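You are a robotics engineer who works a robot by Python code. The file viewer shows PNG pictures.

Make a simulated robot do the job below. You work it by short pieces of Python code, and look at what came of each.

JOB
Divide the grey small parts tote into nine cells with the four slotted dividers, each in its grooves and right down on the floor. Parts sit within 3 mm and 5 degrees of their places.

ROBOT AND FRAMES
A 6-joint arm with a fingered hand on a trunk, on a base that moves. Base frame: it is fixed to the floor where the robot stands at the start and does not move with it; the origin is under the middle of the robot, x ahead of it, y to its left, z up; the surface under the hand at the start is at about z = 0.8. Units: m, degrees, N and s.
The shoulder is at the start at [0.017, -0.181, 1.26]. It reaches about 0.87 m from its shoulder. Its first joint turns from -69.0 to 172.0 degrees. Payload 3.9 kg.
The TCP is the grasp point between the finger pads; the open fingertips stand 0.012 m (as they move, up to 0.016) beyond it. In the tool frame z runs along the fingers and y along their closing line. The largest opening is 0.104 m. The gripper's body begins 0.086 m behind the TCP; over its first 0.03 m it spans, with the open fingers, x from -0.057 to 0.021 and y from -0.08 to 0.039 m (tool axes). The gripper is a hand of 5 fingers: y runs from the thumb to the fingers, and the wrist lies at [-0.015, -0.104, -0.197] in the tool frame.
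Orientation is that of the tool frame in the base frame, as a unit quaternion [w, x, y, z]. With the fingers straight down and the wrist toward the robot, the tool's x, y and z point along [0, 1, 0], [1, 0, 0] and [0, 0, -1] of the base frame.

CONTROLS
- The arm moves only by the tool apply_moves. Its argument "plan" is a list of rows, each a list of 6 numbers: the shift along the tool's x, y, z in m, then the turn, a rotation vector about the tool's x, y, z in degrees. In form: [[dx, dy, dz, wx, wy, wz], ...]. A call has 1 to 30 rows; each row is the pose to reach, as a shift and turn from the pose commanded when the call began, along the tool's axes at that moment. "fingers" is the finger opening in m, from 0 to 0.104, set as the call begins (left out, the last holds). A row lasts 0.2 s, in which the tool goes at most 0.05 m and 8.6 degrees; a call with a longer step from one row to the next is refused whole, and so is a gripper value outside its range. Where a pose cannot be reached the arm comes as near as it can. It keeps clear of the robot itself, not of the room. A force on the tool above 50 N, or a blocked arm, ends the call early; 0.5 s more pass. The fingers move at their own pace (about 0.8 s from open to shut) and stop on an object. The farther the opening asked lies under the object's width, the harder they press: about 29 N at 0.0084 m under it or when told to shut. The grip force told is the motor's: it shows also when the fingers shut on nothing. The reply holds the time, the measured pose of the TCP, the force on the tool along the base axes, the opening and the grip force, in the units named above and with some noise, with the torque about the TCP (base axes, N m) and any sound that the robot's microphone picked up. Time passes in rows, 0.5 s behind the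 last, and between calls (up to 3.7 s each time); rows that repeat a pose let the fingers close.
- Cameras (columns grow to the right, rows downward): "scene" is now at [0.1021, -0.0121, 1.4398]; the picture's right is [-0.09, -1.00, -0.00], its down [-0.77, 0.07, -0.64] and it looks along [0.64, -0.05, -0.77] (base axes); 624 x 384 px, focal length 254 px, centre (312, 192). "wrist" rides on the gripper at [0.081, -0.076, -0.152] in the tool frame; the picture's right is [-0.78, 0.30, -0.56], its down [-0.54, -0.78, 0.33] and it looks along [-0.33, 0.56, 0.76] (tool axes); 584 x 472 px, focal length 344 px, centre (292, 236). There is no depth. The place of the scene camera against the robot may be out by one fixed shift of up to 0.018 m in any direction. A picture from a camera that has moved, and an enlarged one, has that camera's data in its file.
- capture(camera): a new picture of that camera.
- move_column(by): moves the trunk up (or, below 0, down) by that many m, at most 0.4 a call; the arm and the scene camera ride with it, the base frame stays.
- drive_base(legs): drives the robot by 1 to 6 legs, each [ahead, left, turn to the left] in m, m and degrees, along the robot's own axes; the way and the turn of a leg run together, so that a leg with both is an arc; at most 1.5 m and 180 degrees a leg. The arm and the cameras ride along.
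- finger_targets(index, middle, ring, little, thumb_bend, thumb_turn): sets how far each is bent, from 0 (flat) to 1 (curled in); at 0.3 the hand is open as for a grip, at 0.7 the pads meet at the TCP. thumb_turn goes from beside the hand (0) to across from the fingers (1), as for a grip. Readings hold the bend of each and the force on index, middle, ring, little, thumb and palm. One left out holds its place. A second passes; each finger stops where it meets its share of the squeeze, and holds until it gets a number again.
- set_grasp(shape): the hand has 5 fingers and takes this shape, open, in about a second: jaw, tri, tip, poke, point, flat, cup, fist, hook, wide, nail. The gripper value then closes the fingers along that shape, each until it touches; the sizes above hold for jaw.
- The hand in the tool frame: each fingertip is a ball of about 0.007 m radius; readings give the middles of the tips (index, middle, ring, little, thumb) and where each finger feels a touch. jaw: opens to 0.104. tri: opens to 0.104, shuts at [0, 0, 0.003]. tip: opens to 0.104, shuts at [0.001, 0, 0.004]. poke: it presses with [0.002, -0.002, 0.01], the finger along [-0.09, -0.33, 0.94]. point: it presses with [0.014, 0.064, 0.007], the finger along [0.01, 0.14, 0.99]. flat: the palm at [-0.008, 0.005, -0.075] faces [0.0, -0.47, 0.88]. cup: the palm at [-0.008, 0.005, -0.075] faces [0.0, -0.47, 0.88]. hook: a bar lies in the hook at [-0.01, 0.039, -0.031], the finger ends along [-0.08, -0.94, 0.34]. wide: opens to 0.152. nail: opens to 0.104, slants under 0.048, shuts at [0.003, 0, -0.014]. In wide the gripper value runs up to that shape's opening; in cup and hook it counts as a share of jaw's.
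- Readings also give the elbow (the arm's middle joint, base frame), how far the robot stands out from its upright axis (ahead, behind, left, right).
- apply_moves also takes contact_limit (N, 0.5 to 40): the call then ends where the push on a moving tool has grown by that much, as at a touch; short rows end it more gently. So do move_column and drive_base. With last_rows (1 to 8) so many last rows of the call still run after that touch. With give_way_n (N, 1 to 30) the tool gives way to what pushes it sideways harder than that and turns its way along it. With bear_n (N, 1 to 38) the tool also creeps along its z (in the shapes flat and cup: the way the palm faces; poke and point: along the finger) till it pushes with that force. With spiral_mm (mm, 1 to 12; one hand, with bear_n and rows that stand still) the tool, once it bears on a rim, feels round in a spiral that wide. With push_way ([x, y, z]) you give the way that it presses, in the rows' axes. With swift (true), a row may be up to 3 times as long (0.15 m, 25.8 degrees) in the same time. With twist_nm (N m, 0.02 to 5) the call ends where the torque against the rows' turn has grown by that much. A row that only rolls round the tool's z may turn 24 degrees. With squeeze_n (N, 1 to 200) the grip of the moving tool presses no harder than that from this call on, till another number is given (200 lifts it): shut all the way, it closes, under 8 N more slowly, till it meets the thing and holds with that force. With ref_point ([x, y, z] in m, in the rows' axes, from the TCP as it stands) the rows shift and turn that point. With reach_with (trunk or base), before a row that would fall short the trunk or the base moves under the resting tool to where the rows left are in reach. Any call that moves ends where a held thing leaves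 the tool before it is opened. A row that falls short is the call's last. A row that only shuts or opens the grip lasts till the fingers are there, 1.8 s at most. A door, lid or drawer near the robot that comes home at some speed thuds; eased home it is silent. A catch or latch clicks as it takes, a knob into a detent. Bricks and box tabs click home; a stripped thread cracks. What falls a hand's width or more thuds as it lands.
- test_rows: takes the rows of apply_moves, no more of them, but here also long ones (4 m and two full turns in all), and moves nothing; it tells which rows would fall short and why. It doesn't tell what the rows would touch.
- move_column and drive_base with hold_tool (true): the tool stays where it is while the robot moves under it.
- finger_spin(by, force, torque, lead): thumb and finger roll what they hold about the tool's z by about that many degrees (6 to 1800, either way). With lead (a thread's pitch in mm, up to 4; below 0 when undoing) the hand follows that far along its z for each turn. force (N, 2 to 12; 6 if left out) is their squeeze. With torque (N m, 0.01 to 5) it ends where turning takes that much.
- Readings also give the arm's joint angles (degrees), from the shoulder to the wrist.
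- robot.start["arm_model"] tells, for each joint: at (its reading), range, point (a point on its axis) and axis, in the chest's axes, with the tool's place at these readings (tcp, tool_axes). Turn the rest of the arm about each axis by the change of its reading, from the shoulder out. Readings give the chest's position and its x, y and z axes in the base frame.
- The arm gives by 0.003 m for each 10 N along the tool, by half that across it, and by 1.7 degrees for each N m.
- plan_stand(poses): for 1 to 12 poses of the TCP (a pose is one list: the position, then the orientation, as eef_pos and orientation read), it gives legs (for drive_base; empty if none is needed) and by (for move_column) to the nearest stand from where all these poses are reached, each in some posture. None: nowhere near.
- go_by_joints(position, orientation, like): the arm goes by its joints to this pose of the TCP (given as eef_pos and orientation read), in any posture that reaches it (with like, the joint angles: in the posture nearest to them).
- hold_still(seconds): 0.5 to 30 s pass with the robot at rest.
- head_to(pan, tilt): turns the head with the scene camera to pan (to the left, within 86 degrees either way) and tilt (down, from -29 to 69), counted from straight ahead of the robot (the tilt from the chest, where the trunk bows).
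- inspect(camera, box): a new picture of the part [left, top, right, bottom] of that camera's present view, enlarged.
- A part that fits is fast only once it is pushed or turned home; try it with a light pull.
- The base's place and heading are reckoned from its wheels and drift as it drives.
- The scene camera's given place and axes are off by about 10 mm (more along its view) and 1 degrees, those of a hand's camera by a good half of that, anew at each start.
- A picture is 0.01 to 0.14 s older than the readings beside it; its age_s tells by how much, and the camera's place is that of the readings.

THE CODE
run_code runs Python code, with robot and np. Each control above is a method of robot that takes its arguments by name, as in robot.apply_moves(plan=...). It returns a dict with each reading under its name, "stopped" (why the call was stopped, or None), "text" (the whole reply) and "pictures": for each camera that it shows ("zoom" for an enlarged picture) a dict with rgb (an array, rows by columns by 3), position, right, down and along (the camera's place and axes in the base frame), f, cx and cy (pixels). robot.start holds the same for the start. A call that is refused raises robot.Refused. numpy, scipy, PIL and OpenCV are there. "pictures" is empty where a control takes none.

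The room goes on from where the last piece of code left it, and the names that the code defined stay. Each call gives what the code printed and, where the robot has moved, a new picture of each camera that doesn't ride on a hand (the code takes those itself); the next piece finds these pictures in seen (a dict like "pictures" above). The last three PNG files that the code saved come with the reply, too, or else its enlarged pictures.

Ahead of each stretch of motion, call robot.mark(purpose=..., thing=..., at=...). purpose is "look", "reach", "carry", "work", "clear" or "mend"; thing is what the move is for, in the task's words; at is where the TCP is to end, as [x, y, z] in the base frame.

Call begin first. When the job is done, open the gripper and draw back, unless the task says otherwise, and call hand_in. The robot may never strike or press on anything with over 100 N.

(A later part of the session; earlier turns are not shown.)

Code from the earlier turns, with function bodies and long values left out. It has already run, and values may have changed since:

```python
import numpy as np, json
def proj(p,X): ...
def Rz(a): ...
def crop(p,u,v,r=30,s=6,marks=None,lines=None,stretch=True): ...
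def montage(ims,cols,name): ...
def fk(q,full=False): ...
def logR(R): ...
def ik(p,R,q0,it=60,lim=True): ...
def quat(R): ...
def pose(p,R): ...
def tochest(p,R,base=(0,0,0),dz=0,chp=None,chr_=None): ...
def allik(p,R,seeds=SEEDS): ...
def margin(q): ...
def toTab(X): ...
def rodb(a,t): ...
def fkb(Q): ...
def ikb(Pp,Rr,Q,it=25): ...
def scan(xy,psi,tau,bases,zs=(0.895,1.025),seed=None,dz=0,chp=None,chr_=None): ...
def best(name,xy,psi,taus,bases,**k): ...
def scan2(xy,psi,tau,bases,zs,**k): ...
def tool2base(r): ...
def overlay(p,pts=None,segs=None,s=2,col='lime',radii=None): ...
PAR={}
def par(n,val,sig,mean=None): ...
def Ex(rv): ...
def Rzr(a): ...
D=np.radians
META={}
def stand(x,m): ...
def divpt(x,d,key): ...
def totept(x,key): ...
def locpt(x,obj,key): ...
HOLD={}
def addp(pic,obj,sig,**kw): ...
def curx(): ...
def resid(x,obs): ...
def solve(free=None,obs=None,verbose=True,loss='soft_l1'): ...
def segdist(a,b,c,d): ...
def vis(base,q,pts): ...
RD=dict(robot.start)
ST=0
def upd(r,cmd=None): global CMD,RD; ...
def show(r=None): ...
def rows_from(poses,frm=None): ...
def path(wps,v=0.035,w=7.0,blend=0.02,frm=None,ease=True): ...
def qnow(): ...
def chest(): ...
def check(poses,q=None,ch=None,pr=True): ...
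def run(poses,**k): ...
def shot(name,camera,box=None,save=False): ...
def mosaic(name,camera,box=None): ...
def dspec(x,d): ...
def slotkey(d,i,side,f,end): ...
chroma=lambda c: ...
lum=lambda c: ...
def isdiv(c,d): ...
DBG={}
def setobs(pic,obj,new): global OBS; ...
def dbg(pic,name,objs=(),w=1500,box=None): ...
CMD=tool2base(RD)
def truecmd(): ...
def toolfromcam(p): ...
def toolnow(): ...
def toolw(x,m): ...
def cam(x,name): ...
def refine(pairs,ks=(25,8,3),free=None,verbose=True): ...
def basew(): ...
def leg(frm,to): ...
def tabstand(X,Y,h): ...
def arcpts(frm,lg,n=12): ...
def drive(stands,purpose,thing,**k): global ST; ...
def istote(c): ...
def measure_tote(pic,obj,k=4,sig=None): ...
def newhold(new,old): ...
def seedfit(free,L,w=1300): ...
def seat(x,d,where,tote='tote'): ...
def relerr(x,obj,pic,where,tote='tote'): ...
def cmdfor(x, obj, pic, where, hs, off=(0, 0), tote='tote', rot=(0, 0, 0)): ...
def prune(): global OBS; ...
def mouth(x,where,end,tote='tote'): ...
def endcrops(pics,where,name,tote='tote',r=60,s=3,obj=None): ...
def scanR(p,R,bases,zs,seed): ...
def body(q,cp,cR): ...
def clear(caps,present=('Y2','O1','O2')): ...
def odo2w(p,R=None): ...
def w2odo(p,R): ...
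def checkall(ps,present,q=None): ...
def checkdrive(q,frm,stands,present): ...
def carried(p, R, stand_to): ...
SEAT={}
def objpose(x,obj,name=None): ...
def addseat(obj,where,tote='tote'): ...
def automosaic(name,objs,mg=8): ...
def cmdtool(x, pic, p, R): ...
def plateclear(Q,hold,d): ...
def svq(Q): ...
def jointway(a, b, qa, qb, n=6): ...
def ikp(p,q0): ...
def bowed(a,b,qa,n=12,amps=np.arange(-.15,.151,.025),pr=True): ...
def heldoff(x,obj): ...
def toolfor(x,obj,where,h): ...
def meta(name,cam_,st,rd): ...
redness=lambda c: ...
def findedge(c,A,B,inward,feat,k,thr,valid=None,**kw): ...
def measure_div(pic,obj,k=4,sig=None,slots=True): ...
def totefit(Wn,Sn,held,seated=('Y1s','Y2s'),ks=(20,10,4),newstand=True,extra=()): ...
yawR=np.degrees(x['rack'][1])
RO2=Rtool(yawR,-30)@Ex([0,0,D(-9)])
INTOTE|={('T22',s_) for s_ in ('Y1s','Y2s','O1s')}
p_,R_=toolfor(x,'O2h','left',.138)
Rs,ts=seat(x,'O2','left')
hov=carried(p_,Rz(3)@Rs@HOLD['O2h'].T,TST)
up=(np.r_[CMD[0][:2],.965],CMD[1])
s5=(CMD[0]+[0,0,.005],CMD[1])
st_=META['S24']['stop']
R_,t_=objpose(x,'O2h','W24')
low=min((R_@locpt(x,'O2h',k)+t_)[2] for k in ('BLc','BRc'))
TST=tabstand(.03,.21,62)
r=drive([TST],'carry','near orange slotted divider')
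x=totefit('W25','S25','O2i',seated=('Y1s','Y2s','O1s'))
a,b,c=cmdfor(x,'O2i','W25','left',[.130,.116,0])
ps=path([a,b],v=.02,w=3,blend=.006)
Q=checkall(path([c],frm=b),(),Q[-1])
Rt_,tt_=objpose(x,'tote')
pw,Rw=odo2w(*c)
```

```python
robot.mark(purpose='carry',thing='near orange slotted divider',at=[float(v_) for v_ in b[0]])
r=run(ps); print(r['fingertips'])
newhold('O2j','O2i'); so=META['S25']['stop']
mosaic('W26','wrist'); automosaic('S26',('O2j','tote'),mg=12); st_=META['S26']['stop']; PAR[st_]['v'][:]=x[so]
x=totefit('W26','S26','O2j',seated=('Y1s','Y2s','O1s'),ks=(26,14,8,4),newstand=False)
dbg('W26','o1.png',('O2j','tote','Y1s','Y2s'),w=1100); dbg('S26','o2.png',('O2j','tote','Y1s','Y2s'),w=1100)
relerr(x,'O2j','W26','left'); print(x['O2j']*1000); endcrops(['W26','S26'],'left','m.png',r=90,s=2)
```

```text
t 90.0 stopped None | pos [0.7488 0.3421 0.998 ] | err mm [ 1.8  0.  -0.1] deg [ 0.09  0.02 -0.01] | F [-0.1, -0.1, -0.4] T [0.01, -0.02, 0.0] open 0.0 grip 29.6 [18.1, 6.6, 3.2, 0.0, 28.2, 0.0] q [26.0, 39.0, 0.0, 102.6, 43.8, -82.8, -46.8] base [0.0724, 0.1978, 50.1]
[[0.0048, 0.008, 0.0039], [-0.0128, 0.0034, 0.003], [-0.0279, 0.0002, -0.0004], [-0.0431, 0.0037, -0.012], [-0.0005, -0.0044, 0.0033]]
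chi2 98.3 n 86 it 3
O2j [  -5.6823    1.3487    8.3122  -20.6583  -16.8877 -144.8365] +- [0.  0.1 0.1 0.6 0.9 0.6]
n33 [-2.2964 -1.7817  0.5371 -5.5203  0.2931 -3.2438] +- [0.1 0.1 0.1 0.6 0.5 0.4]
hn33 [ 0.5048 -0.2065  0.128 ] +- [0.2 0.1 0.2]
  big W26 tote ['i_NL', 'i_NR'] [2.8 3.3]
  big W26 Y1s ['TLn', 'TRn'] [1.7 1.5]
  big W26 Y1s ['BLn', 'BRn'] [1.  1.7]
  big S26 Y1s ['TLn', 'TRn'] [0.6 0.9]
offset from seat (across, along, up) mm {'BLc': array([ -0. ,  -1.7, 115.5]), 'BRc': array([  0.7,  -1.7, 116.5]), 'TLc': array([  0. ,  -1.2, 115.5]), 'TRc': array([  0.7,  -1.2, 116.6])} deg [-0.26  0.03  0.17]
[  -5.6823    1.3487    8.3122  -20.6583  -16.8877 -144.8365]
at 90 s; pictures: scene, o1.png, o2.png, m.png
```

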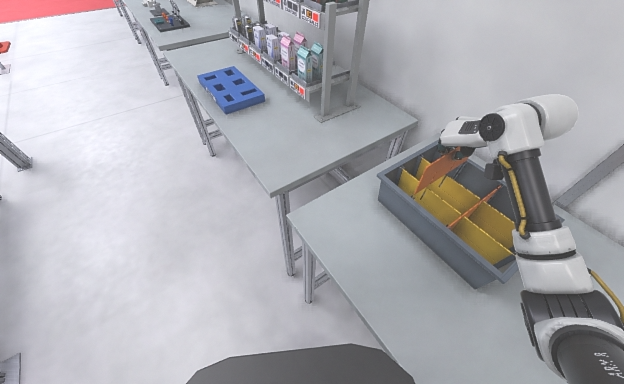

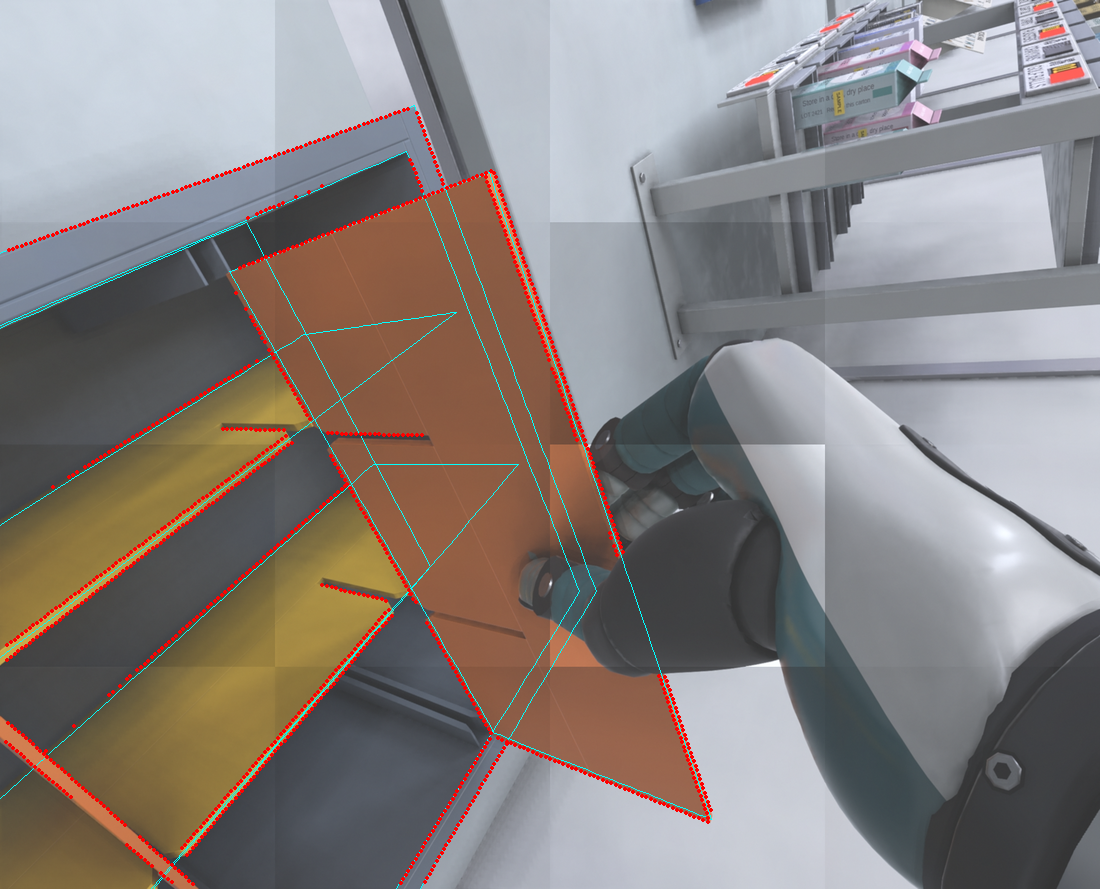

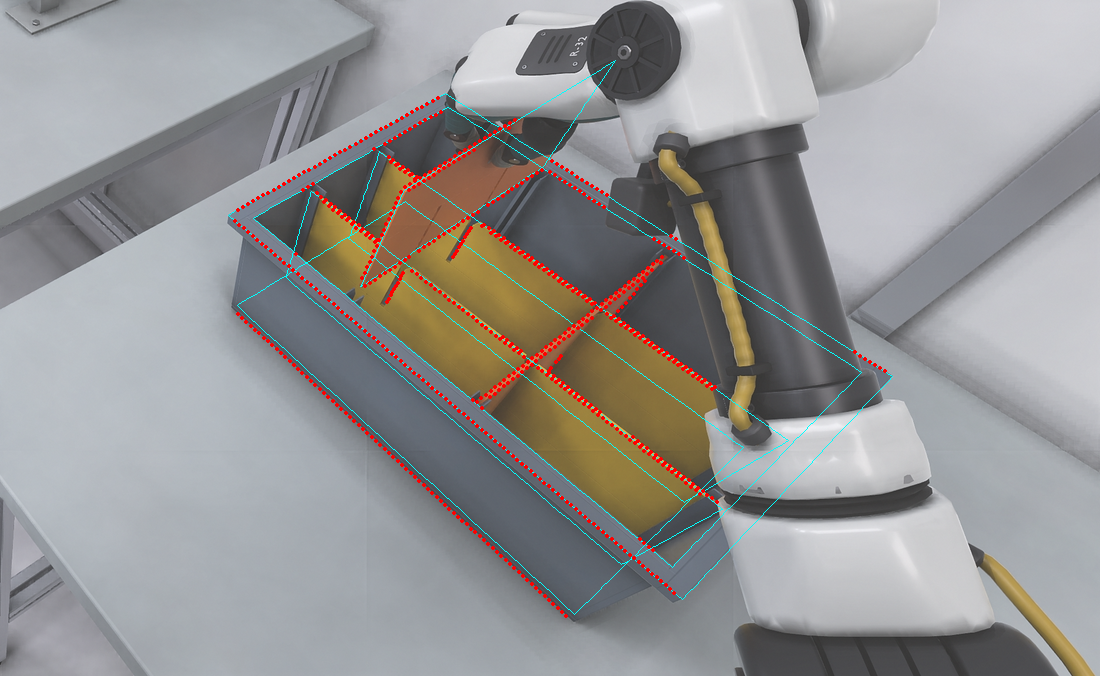

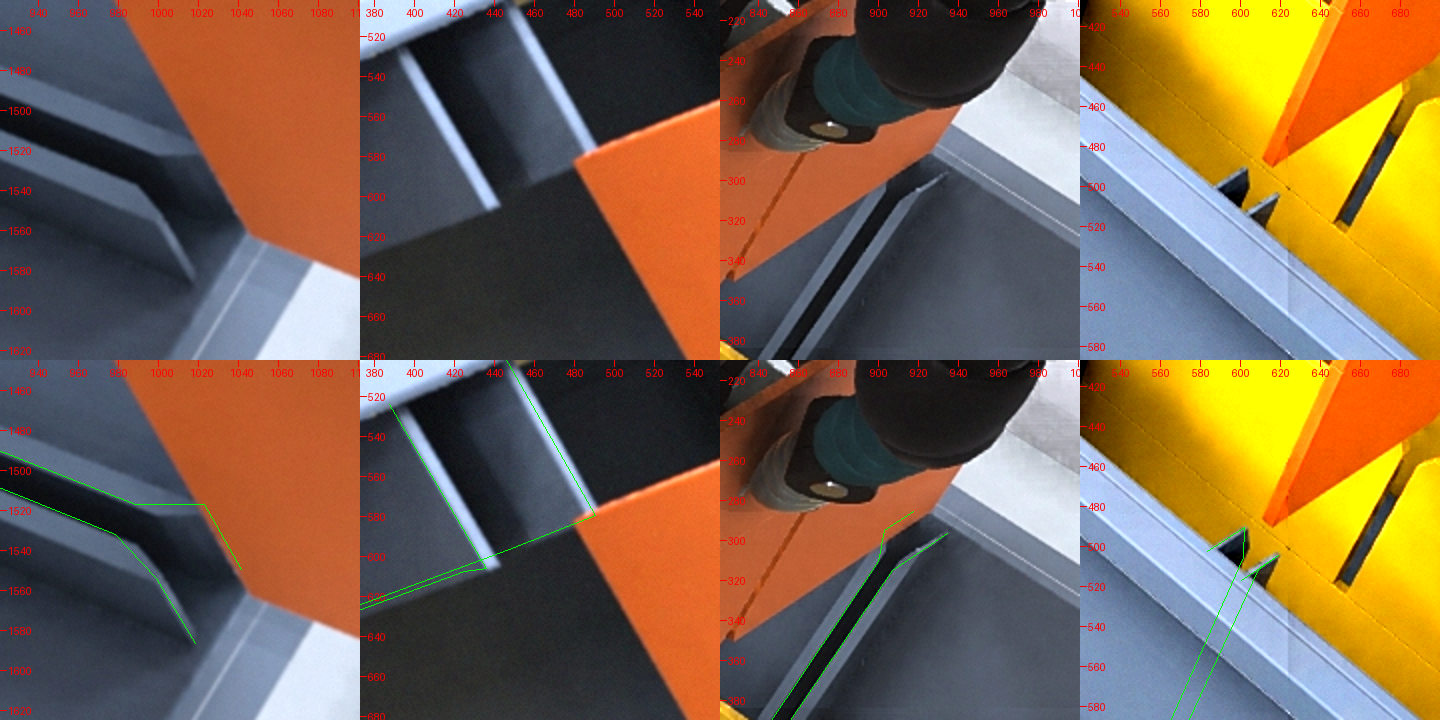

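```python
hs=[.112]+list(np.linspace(.104,-.003,12))
ps=cmdfor(x,'O2j','W26','left',hs); check(ps)
robot.mark(purpose='work',thing='near orange slotted divider',at=[float(v_) for v_ in ps[-1][0]])
z0=toolnow()[0]
r=run(ps,contact_limit=7); print('moved',toolnow()[0]-z0)
newhold('O2k','O2j')
mosaic('W27','wrist'); automosaic('S27',('O2k','tote'),mg=12); so=st_; st_=META['S27']['stop']; PAR[st_]['v'][:]=x[so]
DBG.clear(); dbg('W27','o1.png',('O2k','tote'),w=1100); dbg('S27','o2.png',(),w=1200)
```

```text
ik ok True min margin 33.0 max step 1.2 end [ 18.  32.  92.  39. -68. -55.]
t 95.6 stopped stopped in row 13: the force on the tool changed by as much as was asked; the commanded pose now lies on the row's line, as far along as the tool got | pos [0.7454 0.3428 0.8829] | err mm [0. 0. 0.] deg [0. 0. 0.] | F [1.9, 0.4, 1.5] T [0.03, -0.04, -0.09] open 0.0 grip 29.0 [19.5, 7.7, 1.8, 0.0, 28.2, 0.0] q [17.9, 32.8, 0.0, 93.8, 39.1, -68.9, -54.2] base [0.0724, 0.1978, 50.1]
time_s: 95.6
eef_pos: [0.7454, 0.3428, 0.8829]
orientation: [0.247, -0.058, 0.967, -0.031]
wrist_force: [1.9, 0.4, 1.5]
wrist_torque: [0.03, -0.04, -0.09]
opening: 0.0
finger_force: 29.0
shape: jaw
bend: [0.69, 0.71, 0.72, 0.71, 0.7, 1.0]
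finger forces: [19.5, 7.7, 1.8, 0.0, 28.2, 0.0]
fingertips: [[0.0048, 0.008, 0.0039], [-0.0109, 0.0037, 0.0024], [-0.0282, 0.0011, -0.0002], [-0.0431, 0.0037, -0.012], [-0.0005, -0.0044, 0.0033]]
touch: [[0.0056, 0.0054, 0.0045], [-0.0104, 0.0001, 0.0033], [-0.0259, -0.0047, -0.001], -, [-0.0009, -0.0006, 0.0023]]
joint angles: [17.9, 32.8, 0.0, 93.8, 39.1, -68.9, -54.2]
elbow: [0.4272, 0.0635, 1.0034]
joints allow a turn about the tool's z of: [220.0, -120.0]
trunk travel left (down, up): [-0.363, 0.094]
robot x, y, heading: [0.0724, 0.1978, 50.1]
stands out: [0.587, 0.322, 0.284, 0.469]
chest position: [0.0597, 0.178, 1.2609]
chest axes: [[0.6412, 0.7669, -0.0256], [-0.7671, 0.6415, 0.0034], [0.019, 0.0175, 0.9997]]
head pan, tilt: [-4.8, 48.8]
stopped in row 13: the force on the tool changed by as much as was asked; the commanded pose now lies on the row's line, as far along as the tool got
moved [-0.0023 -0.0006 -0.1143]
at 96 s; pictures: scene, o1.png, o2.png
```

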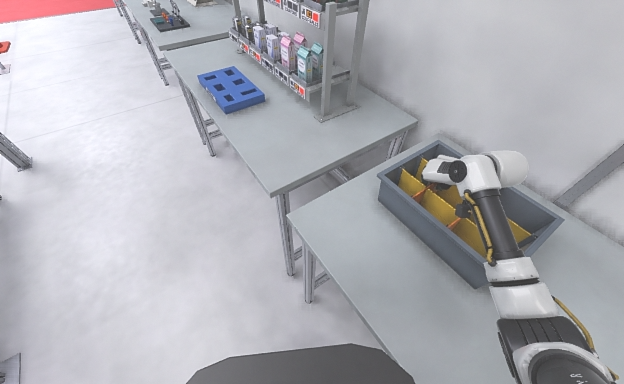

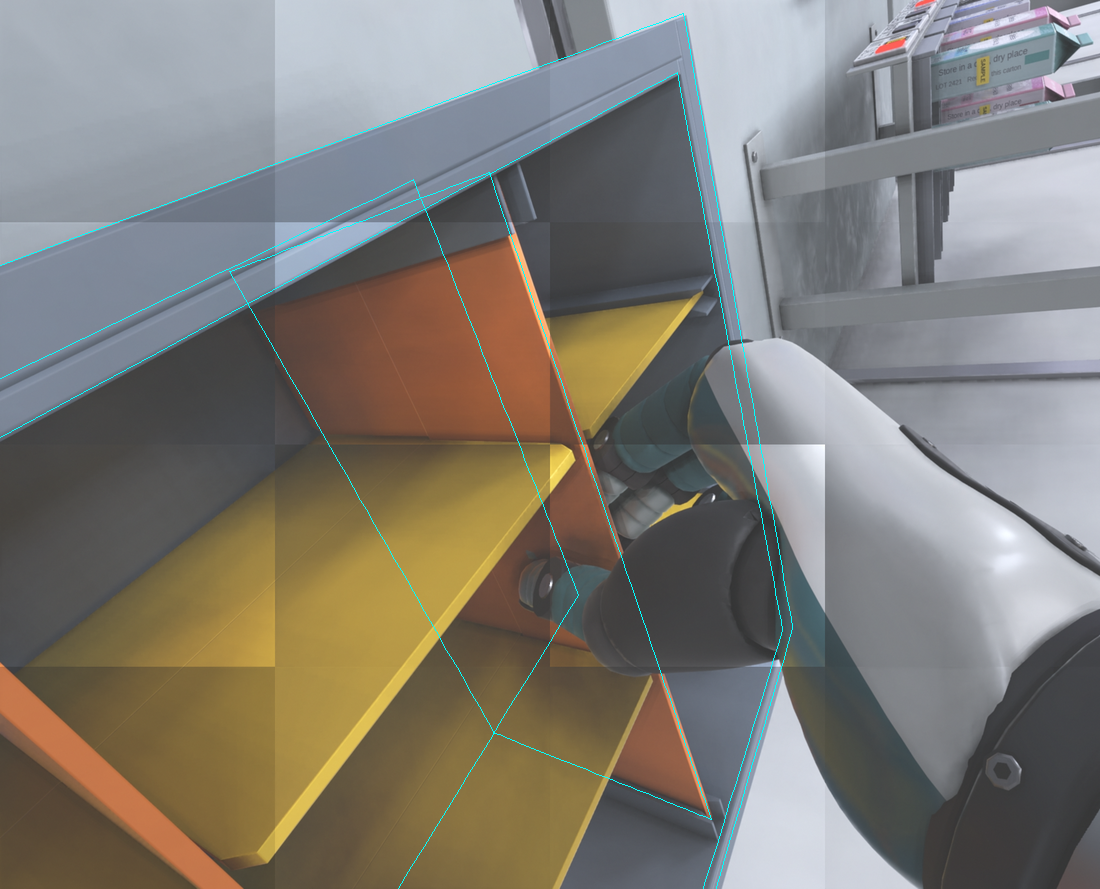

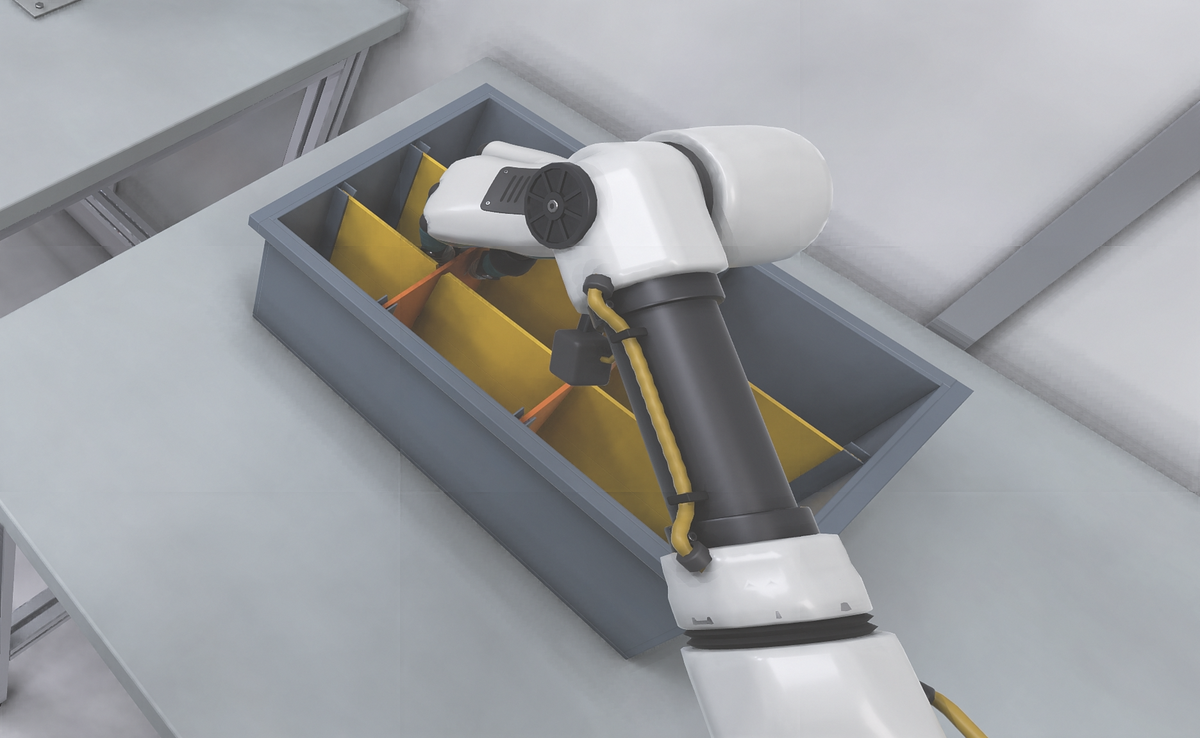

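```python
INTOTE|={('W27','O2k'),('S27','O2k')}
x=totefit('W27','S27','O2k',seated=('Y1s','Y2s','O1s'),ks=(12,7,4),newstand=False); relerr(x,'O2k','W27','left')
eye=cam(x,'S27')['position']; Rt_,tt_=objpose(x,'tote')
tg=[mouth(x,w_,e)[0][1] for w_ in ('far','near','left','right') for e in (1,-1)]
cp,cR=chest(); cpw,cRw=odo2w(cp,cR); bh=RD['robot x, y, heading']; best_=[]
up=(np.r_[CMD[0][:2],.955],CMD[1]); qa=ikp(up,qnow())
for fx in np.arange(.2,.5,.05):
  for fy in np.arange(-.65,-.35,.05):
    for dpsi in (0,-20,-40,-60):
        p_=Rz(bh[2])@[fx,fy,0]+[bh[0],bh[1],.99]; R_=Rz(dpsi)@CMD[1]
        q,ok=ik(cR.T@(p_-cp),cR.T@R_,qa,lim=False)
        if not ok or margin(q)<12 or svq(q)[0]<.045: continue
        caps=body(q,cpw,cRw); v_=min(segdist(eye,t_,a_,b_)-r_ for t_ in tg for _,a_,b_,r_ in caps)
        if v_>0.012: best_.append((np.linalg.norm(p_-up[0])+abs(dpsi)*.001,fx,fy,dpsi,v_,q,p_,R_))
best_.sort(key=lambda a:a[0])
for b_ in best_[:5]: print(np.round(b_[:5],3),np.round(b_[5]))
```

```text
chi2 148.9 n 68 it 1
O2k [  -5.9893    1.3019    8.621   -20.807    -9.8679 -150.0607] +- [0.3 0.1 0.2 2.8 7.4 3. ]
n34 [-2.5028 -1.178  -0.586  -4.739   2.0236 -0.4616] +- [0.  0.  0.  0.3 0.4 0.3]
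hn34 [ 0.4346 -0.477   0.3574] +- [0.2 0.1 0.2]
  big W27 tote ['i_FL', 'i_FR'] [-1.8 -3.7]
  big W27 tote ['o_FL', 'o_FR'] [-1.1 -2.7]
  big W27 tote ['i_NL', 'i_NR'] [-0.9 -3. ]
  big W27 Y2s ['TLn', 'TRn'] [-0.1 -2. ]
  big W27 Y2s ['TLf', 'TRf'] [-0.  -3.2]
  big W27 Y2s ['BLf', 'BRf'] [-1.8 -1.9]
  big S27 tote ['o_FL', 'o_FR'] [-0.9 -1.2]
  big S27 Y1s ['TLn', 'TRn'] [0.8 0.9]
offset from seat (across, along, up) mm {'BLc': array([-0.5,  0.7,  0.4]), 'BRc': array([-0.4,  0.7,  0.6]), 'TLc': array([0.2, 0.8, 0.4]), 'TRc': array([0.3, 0.8, 0.6])} deg [-0.05  0.38  0.01]
[  0.263   0.45   -0.6   -60.      0.022] [ 16.  52.  94.  21. -82.   5.]
[  0.308   0.45   -0.65  -60.      0.045] [ 19.  55.  85.  25. -76.  -0.]
at 96 s; pictures: none, as the robot has not moved
```

```python
endp=(Rz(bh[2])@[.44,-.62,0]+[bh[0],bh[1],1.0],Rz(-60)@CMD[1]); up=(np.r_[CMD[0][:2],.962],CMD[1])
p1=[CMD,CMD]+path([up],v=.035); Q=checkall(p1,())
p2=path(bowed(up,endp,Q[-1],amps=np.arange(-.04,.041,.02)),v=.04,w=7.5,frm=up); Q2=checkall(p2,(),Q[-1]); print(svq(Q2))
print(robot.test_rows(plan=rows_from(p1+p2))['text'])
robot.mark(purpose='clear',thing='near orange slotted divider',at=[float(v_) for v_ in endp[0]])
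r=run(p1,fingers=.027); assert not r['stopped']
mosaic('W28','wrist',(0,0,438,472)); automosaic('S28',('tote',),mg=10)
r=run(p2,fingers=.104)
addseat('O2s','left'); automosaic('S29',('tote',),mg=10); mosaic('W29','wrist')
DBG.clear(); dbg('S29','o1.png',(),w=1600); dbg('W28','o2.png',(),w=900)
```

```text
ik ok True min margin 37.1 max step 3.3 end [ 23.  37. 100.  42. -78. -49.]
{'upper': (0.111, 'tote'), 'elbow': (0.06, 'tote'), 'fore': (0.076, 'tote'), 'wrist': (0.111, 'tote'), 'palm': (0.006, 'tote'), 'cam': (0.044, 'tote')}
bow [0. 0. 0.] score 21.4 travel 66 [ 14.  58.  94.  26. -79.   6.]
ik ok True min margin 35.9 max step 7.3 end [ 14.  58.  94.  26. -79.   6.]
{'upper': (0.116, 'tote'), 'elbow': (0.09, 'tote'), 'fore': (0.107, 'tote'), 'wrist': (0.155, 'wall'), 'palm': (0.086, 'wall'), 'cam': (0.125, 'tote')}
[0.094  0.0877 0.0814 0.0753 0.0695 0.0643 0.0598 0.0563 0.054  0.0535]
every row is in reach
fingertips at the last pose, as now bent (base frame): [[0.834, 0.144, 0.994], [0.84, 0.131, 1.003], [0.846, 0.119, 1.014], [0.854, 0.115, 1.031], [0.826, 0.133, 0.998]]
t 98.1 stopped None | pos [0.7456 0.3436 0.9619] | err mm [ 0.2  0.8 -0.1] deg [0.1  0.12 0.02] | F [-0.8, 0.6, -0.4] T [-0.01, 0.03, -0.01] open 0.0291 grip 0.0 [0.1, 0.1, 0.1, 0.1, 0.0, 0.0] q [22.8, 37.4, 0.0, 100.7, 42.5, -78.6, -48.7] base [0.0724, 0.1978, 50.1]
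t 100.7 stopped None | pos [0.8283 0.1386 1.0003] | err mm [-2.   0.9  0.3] deg [-0.01 -0.08  0.02] | F [-0.5, 0.5, 0.2] T [0.01, 0.0, 0.0] open 0.1029 grip 0.1 [0.1, 0.1, 0.1, 0.0, 0.1, 0.1] q [12.6, 59.2, 0.0, 96.2, 26.8, -79.7, 7.9] base [0.0724, 0.1978, 50.1]
at 101 s; pictures: scene, o1.png, o2.png
```

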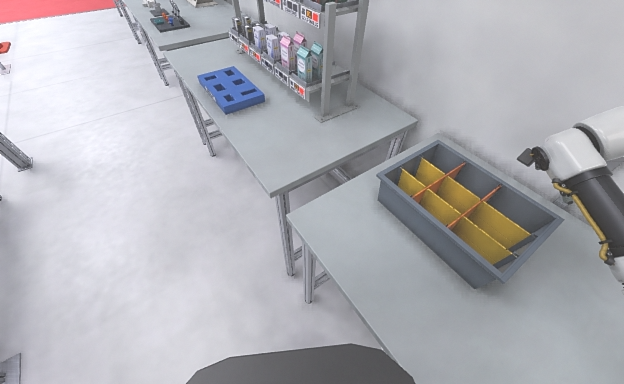

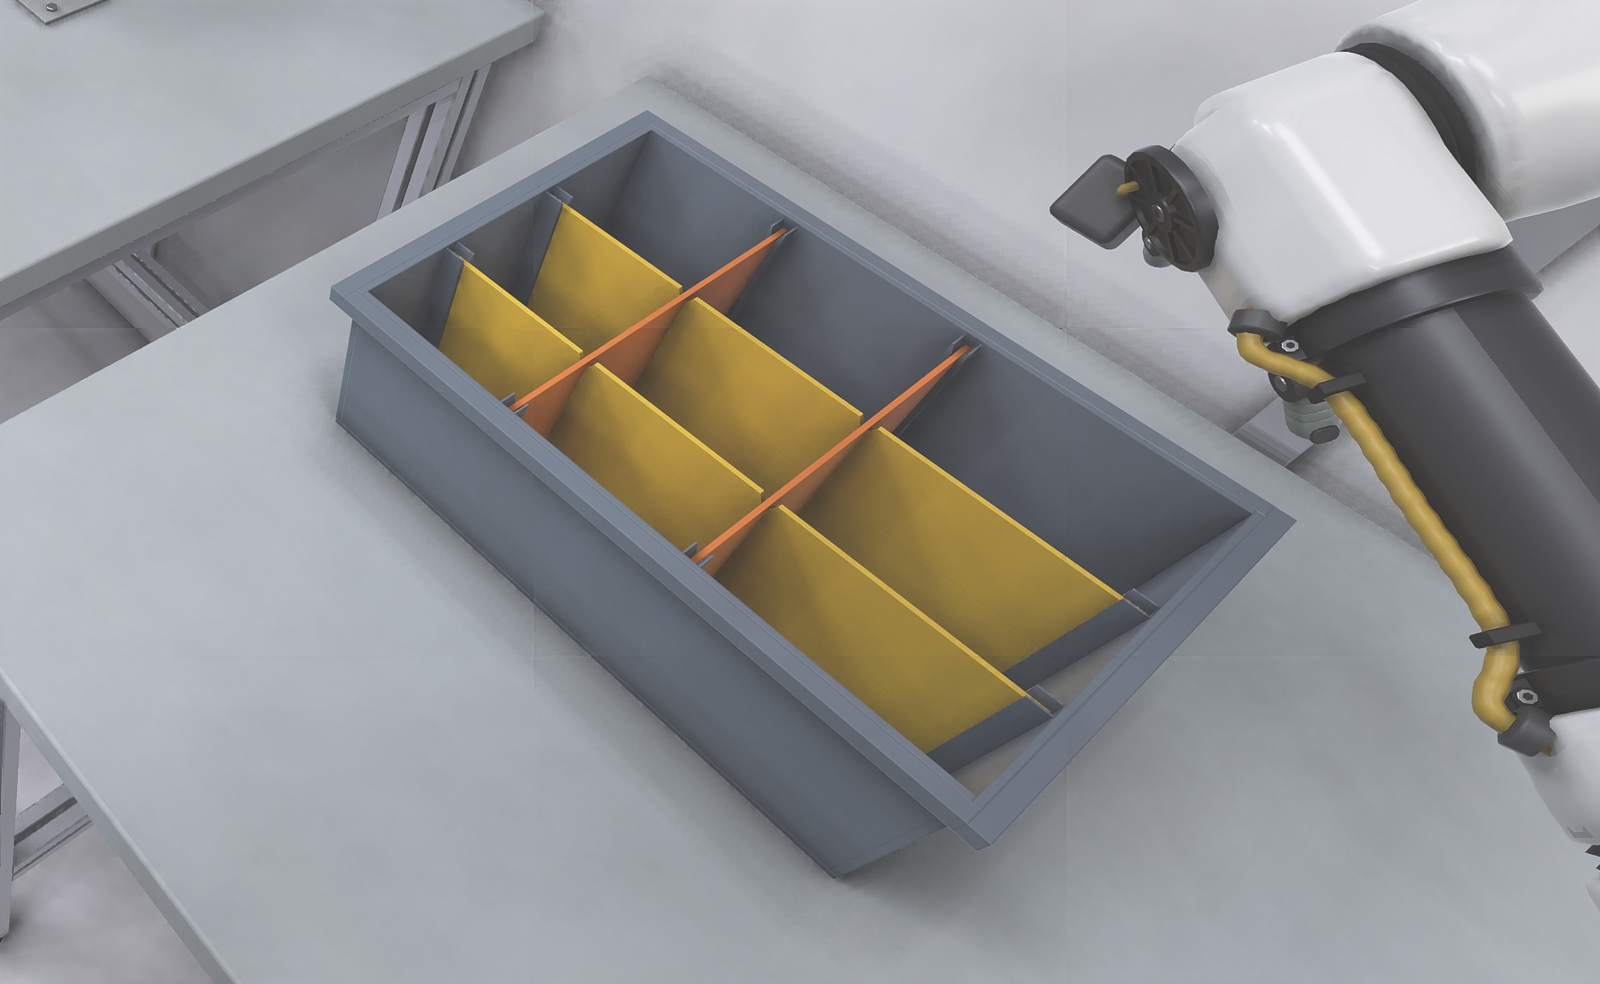

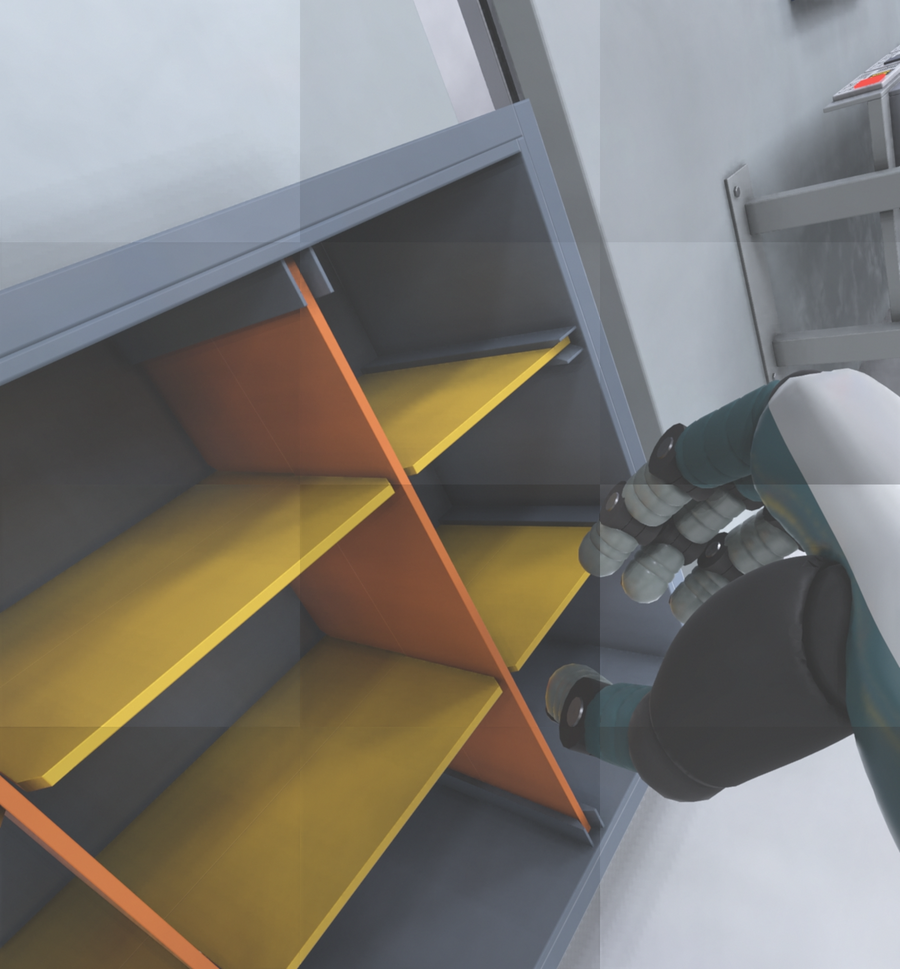

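```python
S4_=('Y1s','Y2s','O1s','O2s'); pics=('W28','S28','S29','W29')
for p_ in pics:
    for s_ in S4_: INTOTE.add((p_,s_))
for s_ in S4_: PAR[s_]['s'][:]=[.003,.003,.005,D(1.5),D(1.5),D(1)]
s28,s29=META['W28']['stop'],META['W29']['stop']; PAR[s28]['v'][:]=x[st_]; PAR[s29]['v'][:]=x[st_]
refine([('W29',s_) for s_ in S4_],ks=(35,16),free=[s29],verbose=False)
prs=[(p_,o) for p_ in pics for o in ('tote',)+S4_]
refine(prs,ks=(16,8),free=[s28,s29,'h'+s28,'h'+s29,'st%d'%ST],verbose=False)
x=refine(prs,ks=(5,4),free=[s28,s29,'h'+s28,'h'+s29,'st%d'%ST]+list(S4_),verbose=False)
for s_ in S4_: print(s_,end=' '); relerr(x,s_,'S29',SEAT[s_][0])
dbg('W29','o1.png',('tote',)+S4_,w=1100); endcrops(['S29'],'far','m1.png',r=45,s=3)
ims=[]; c=cam(x,'S29')
for w_ in ('far','near','left','right'):
    for e in (1,-1):
        sg=mouth(x,w_,e); u,v_=proj(c,(sg[0][1]+sg[3][1])/2); ims.append(crop(c,u,v_,r=40,s=4,stretch=False))
montage(ims,4,'m.png')
```

```text
Y1s offset from seat (across, along, up) mm {'BLc': array([-0.6, -0.3,  0.4]), 'BRc': array([-0.5, -0.3,  0.3]), 'TLc': array([-0.8, -0.3,  0.4]), 'TRc': array([-0.7, -0.3,  0.3])} deg [ 0.02 -0.13  0.02]
Y2s offset from seat (across, along, up) mm {'BLc': array([0.2, 0.3, 0.1]), 'BRc': array([0.4, 0.3, 0.4]), 'TLc': array([0.4, 0.3, 0.1]), 'TRc': array([0.6, 0.3, 0.4])} deg [-0.04  0.1   0.03]
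O1s offset from seat (across, along, up) mm {'BLc': array([ 0.4, -0.1, -0.5]), 'BRc': array([ 0.5, -0.1, -0.3]), 'TLc': array([ 0.4,  0. , -0.5]), 'TRc': array([ 0.4,  0. , -0.3])} deg [-0.05 -0.01  0.01]
O2s offset from seat (across, along, up) mm {'BLc': array([ 0.2,  0.5, -0.1]), 'BRc': array([-0.1,  0.5,  0.4]), 'TLc': array([-0.1,  0.7, -0.2]), 'TRc': array([-0.3,  0.7,  0.4])} deg [-0.13 -0.13 -0.05]
at 101 s; pictures: o1.png, m1.png, m.png
```

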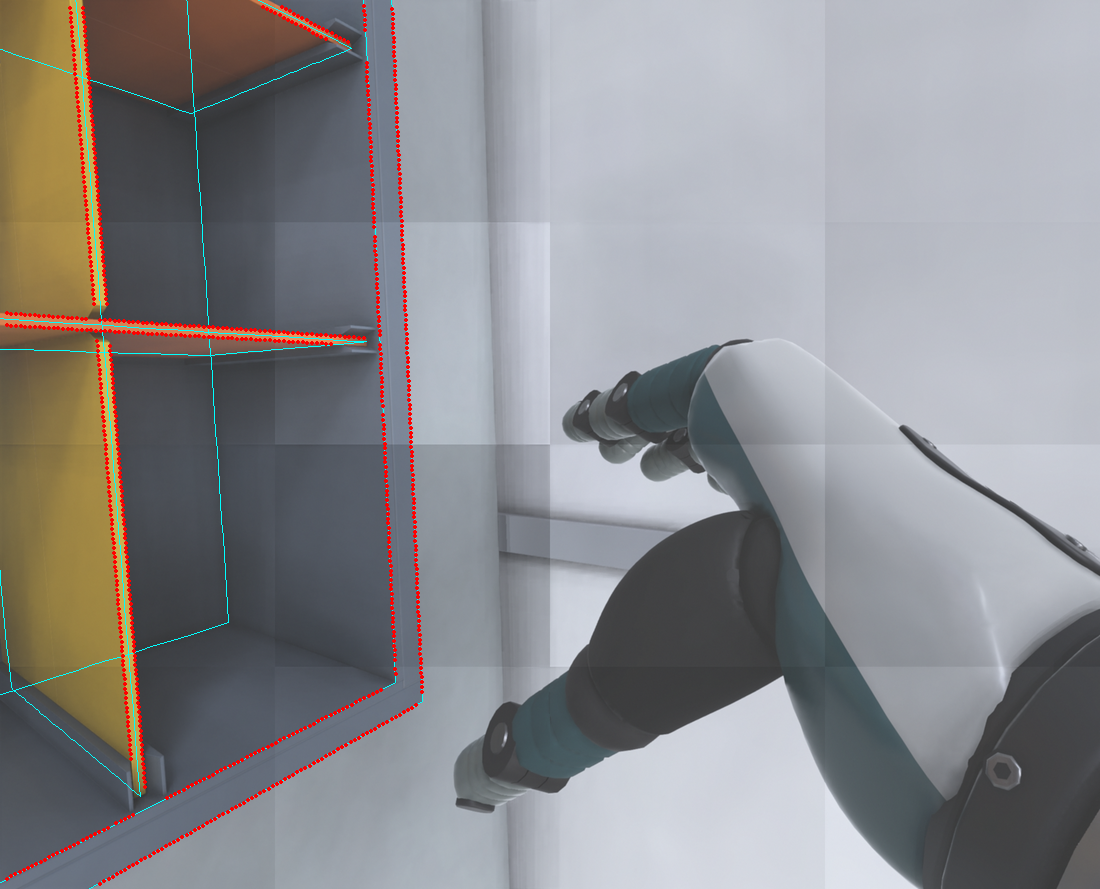

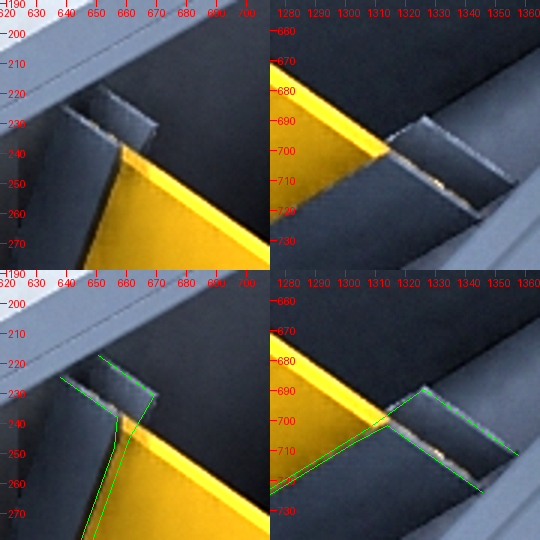

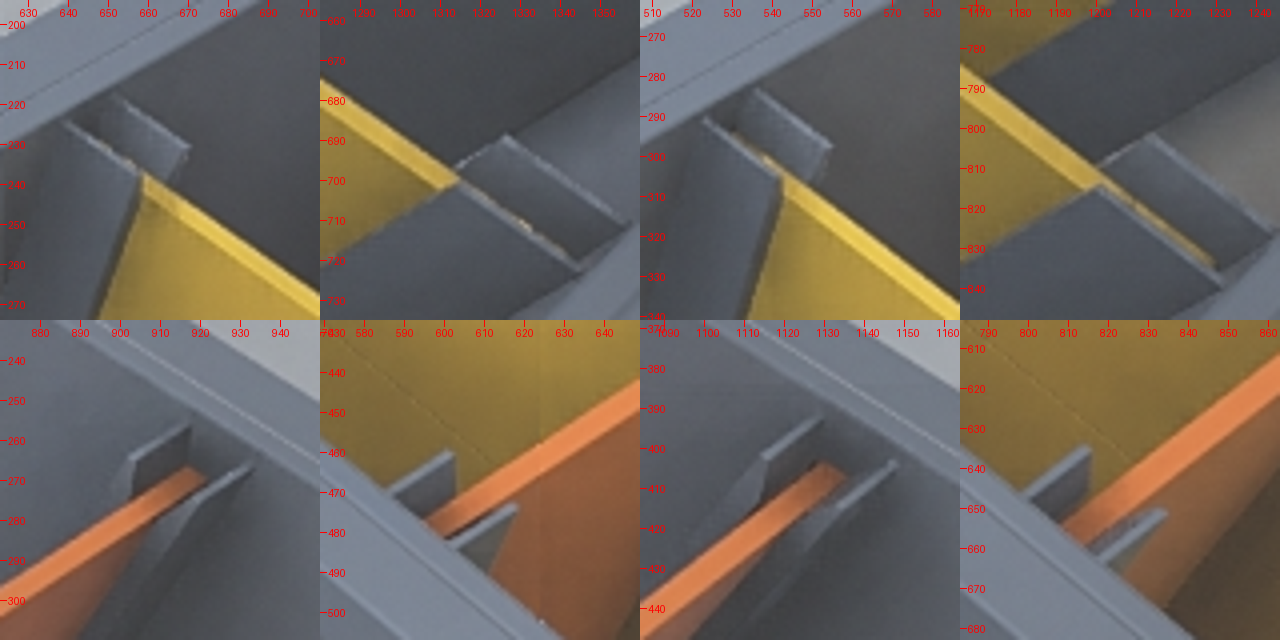

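Request:
hand_in()

```text
Handed in.
```

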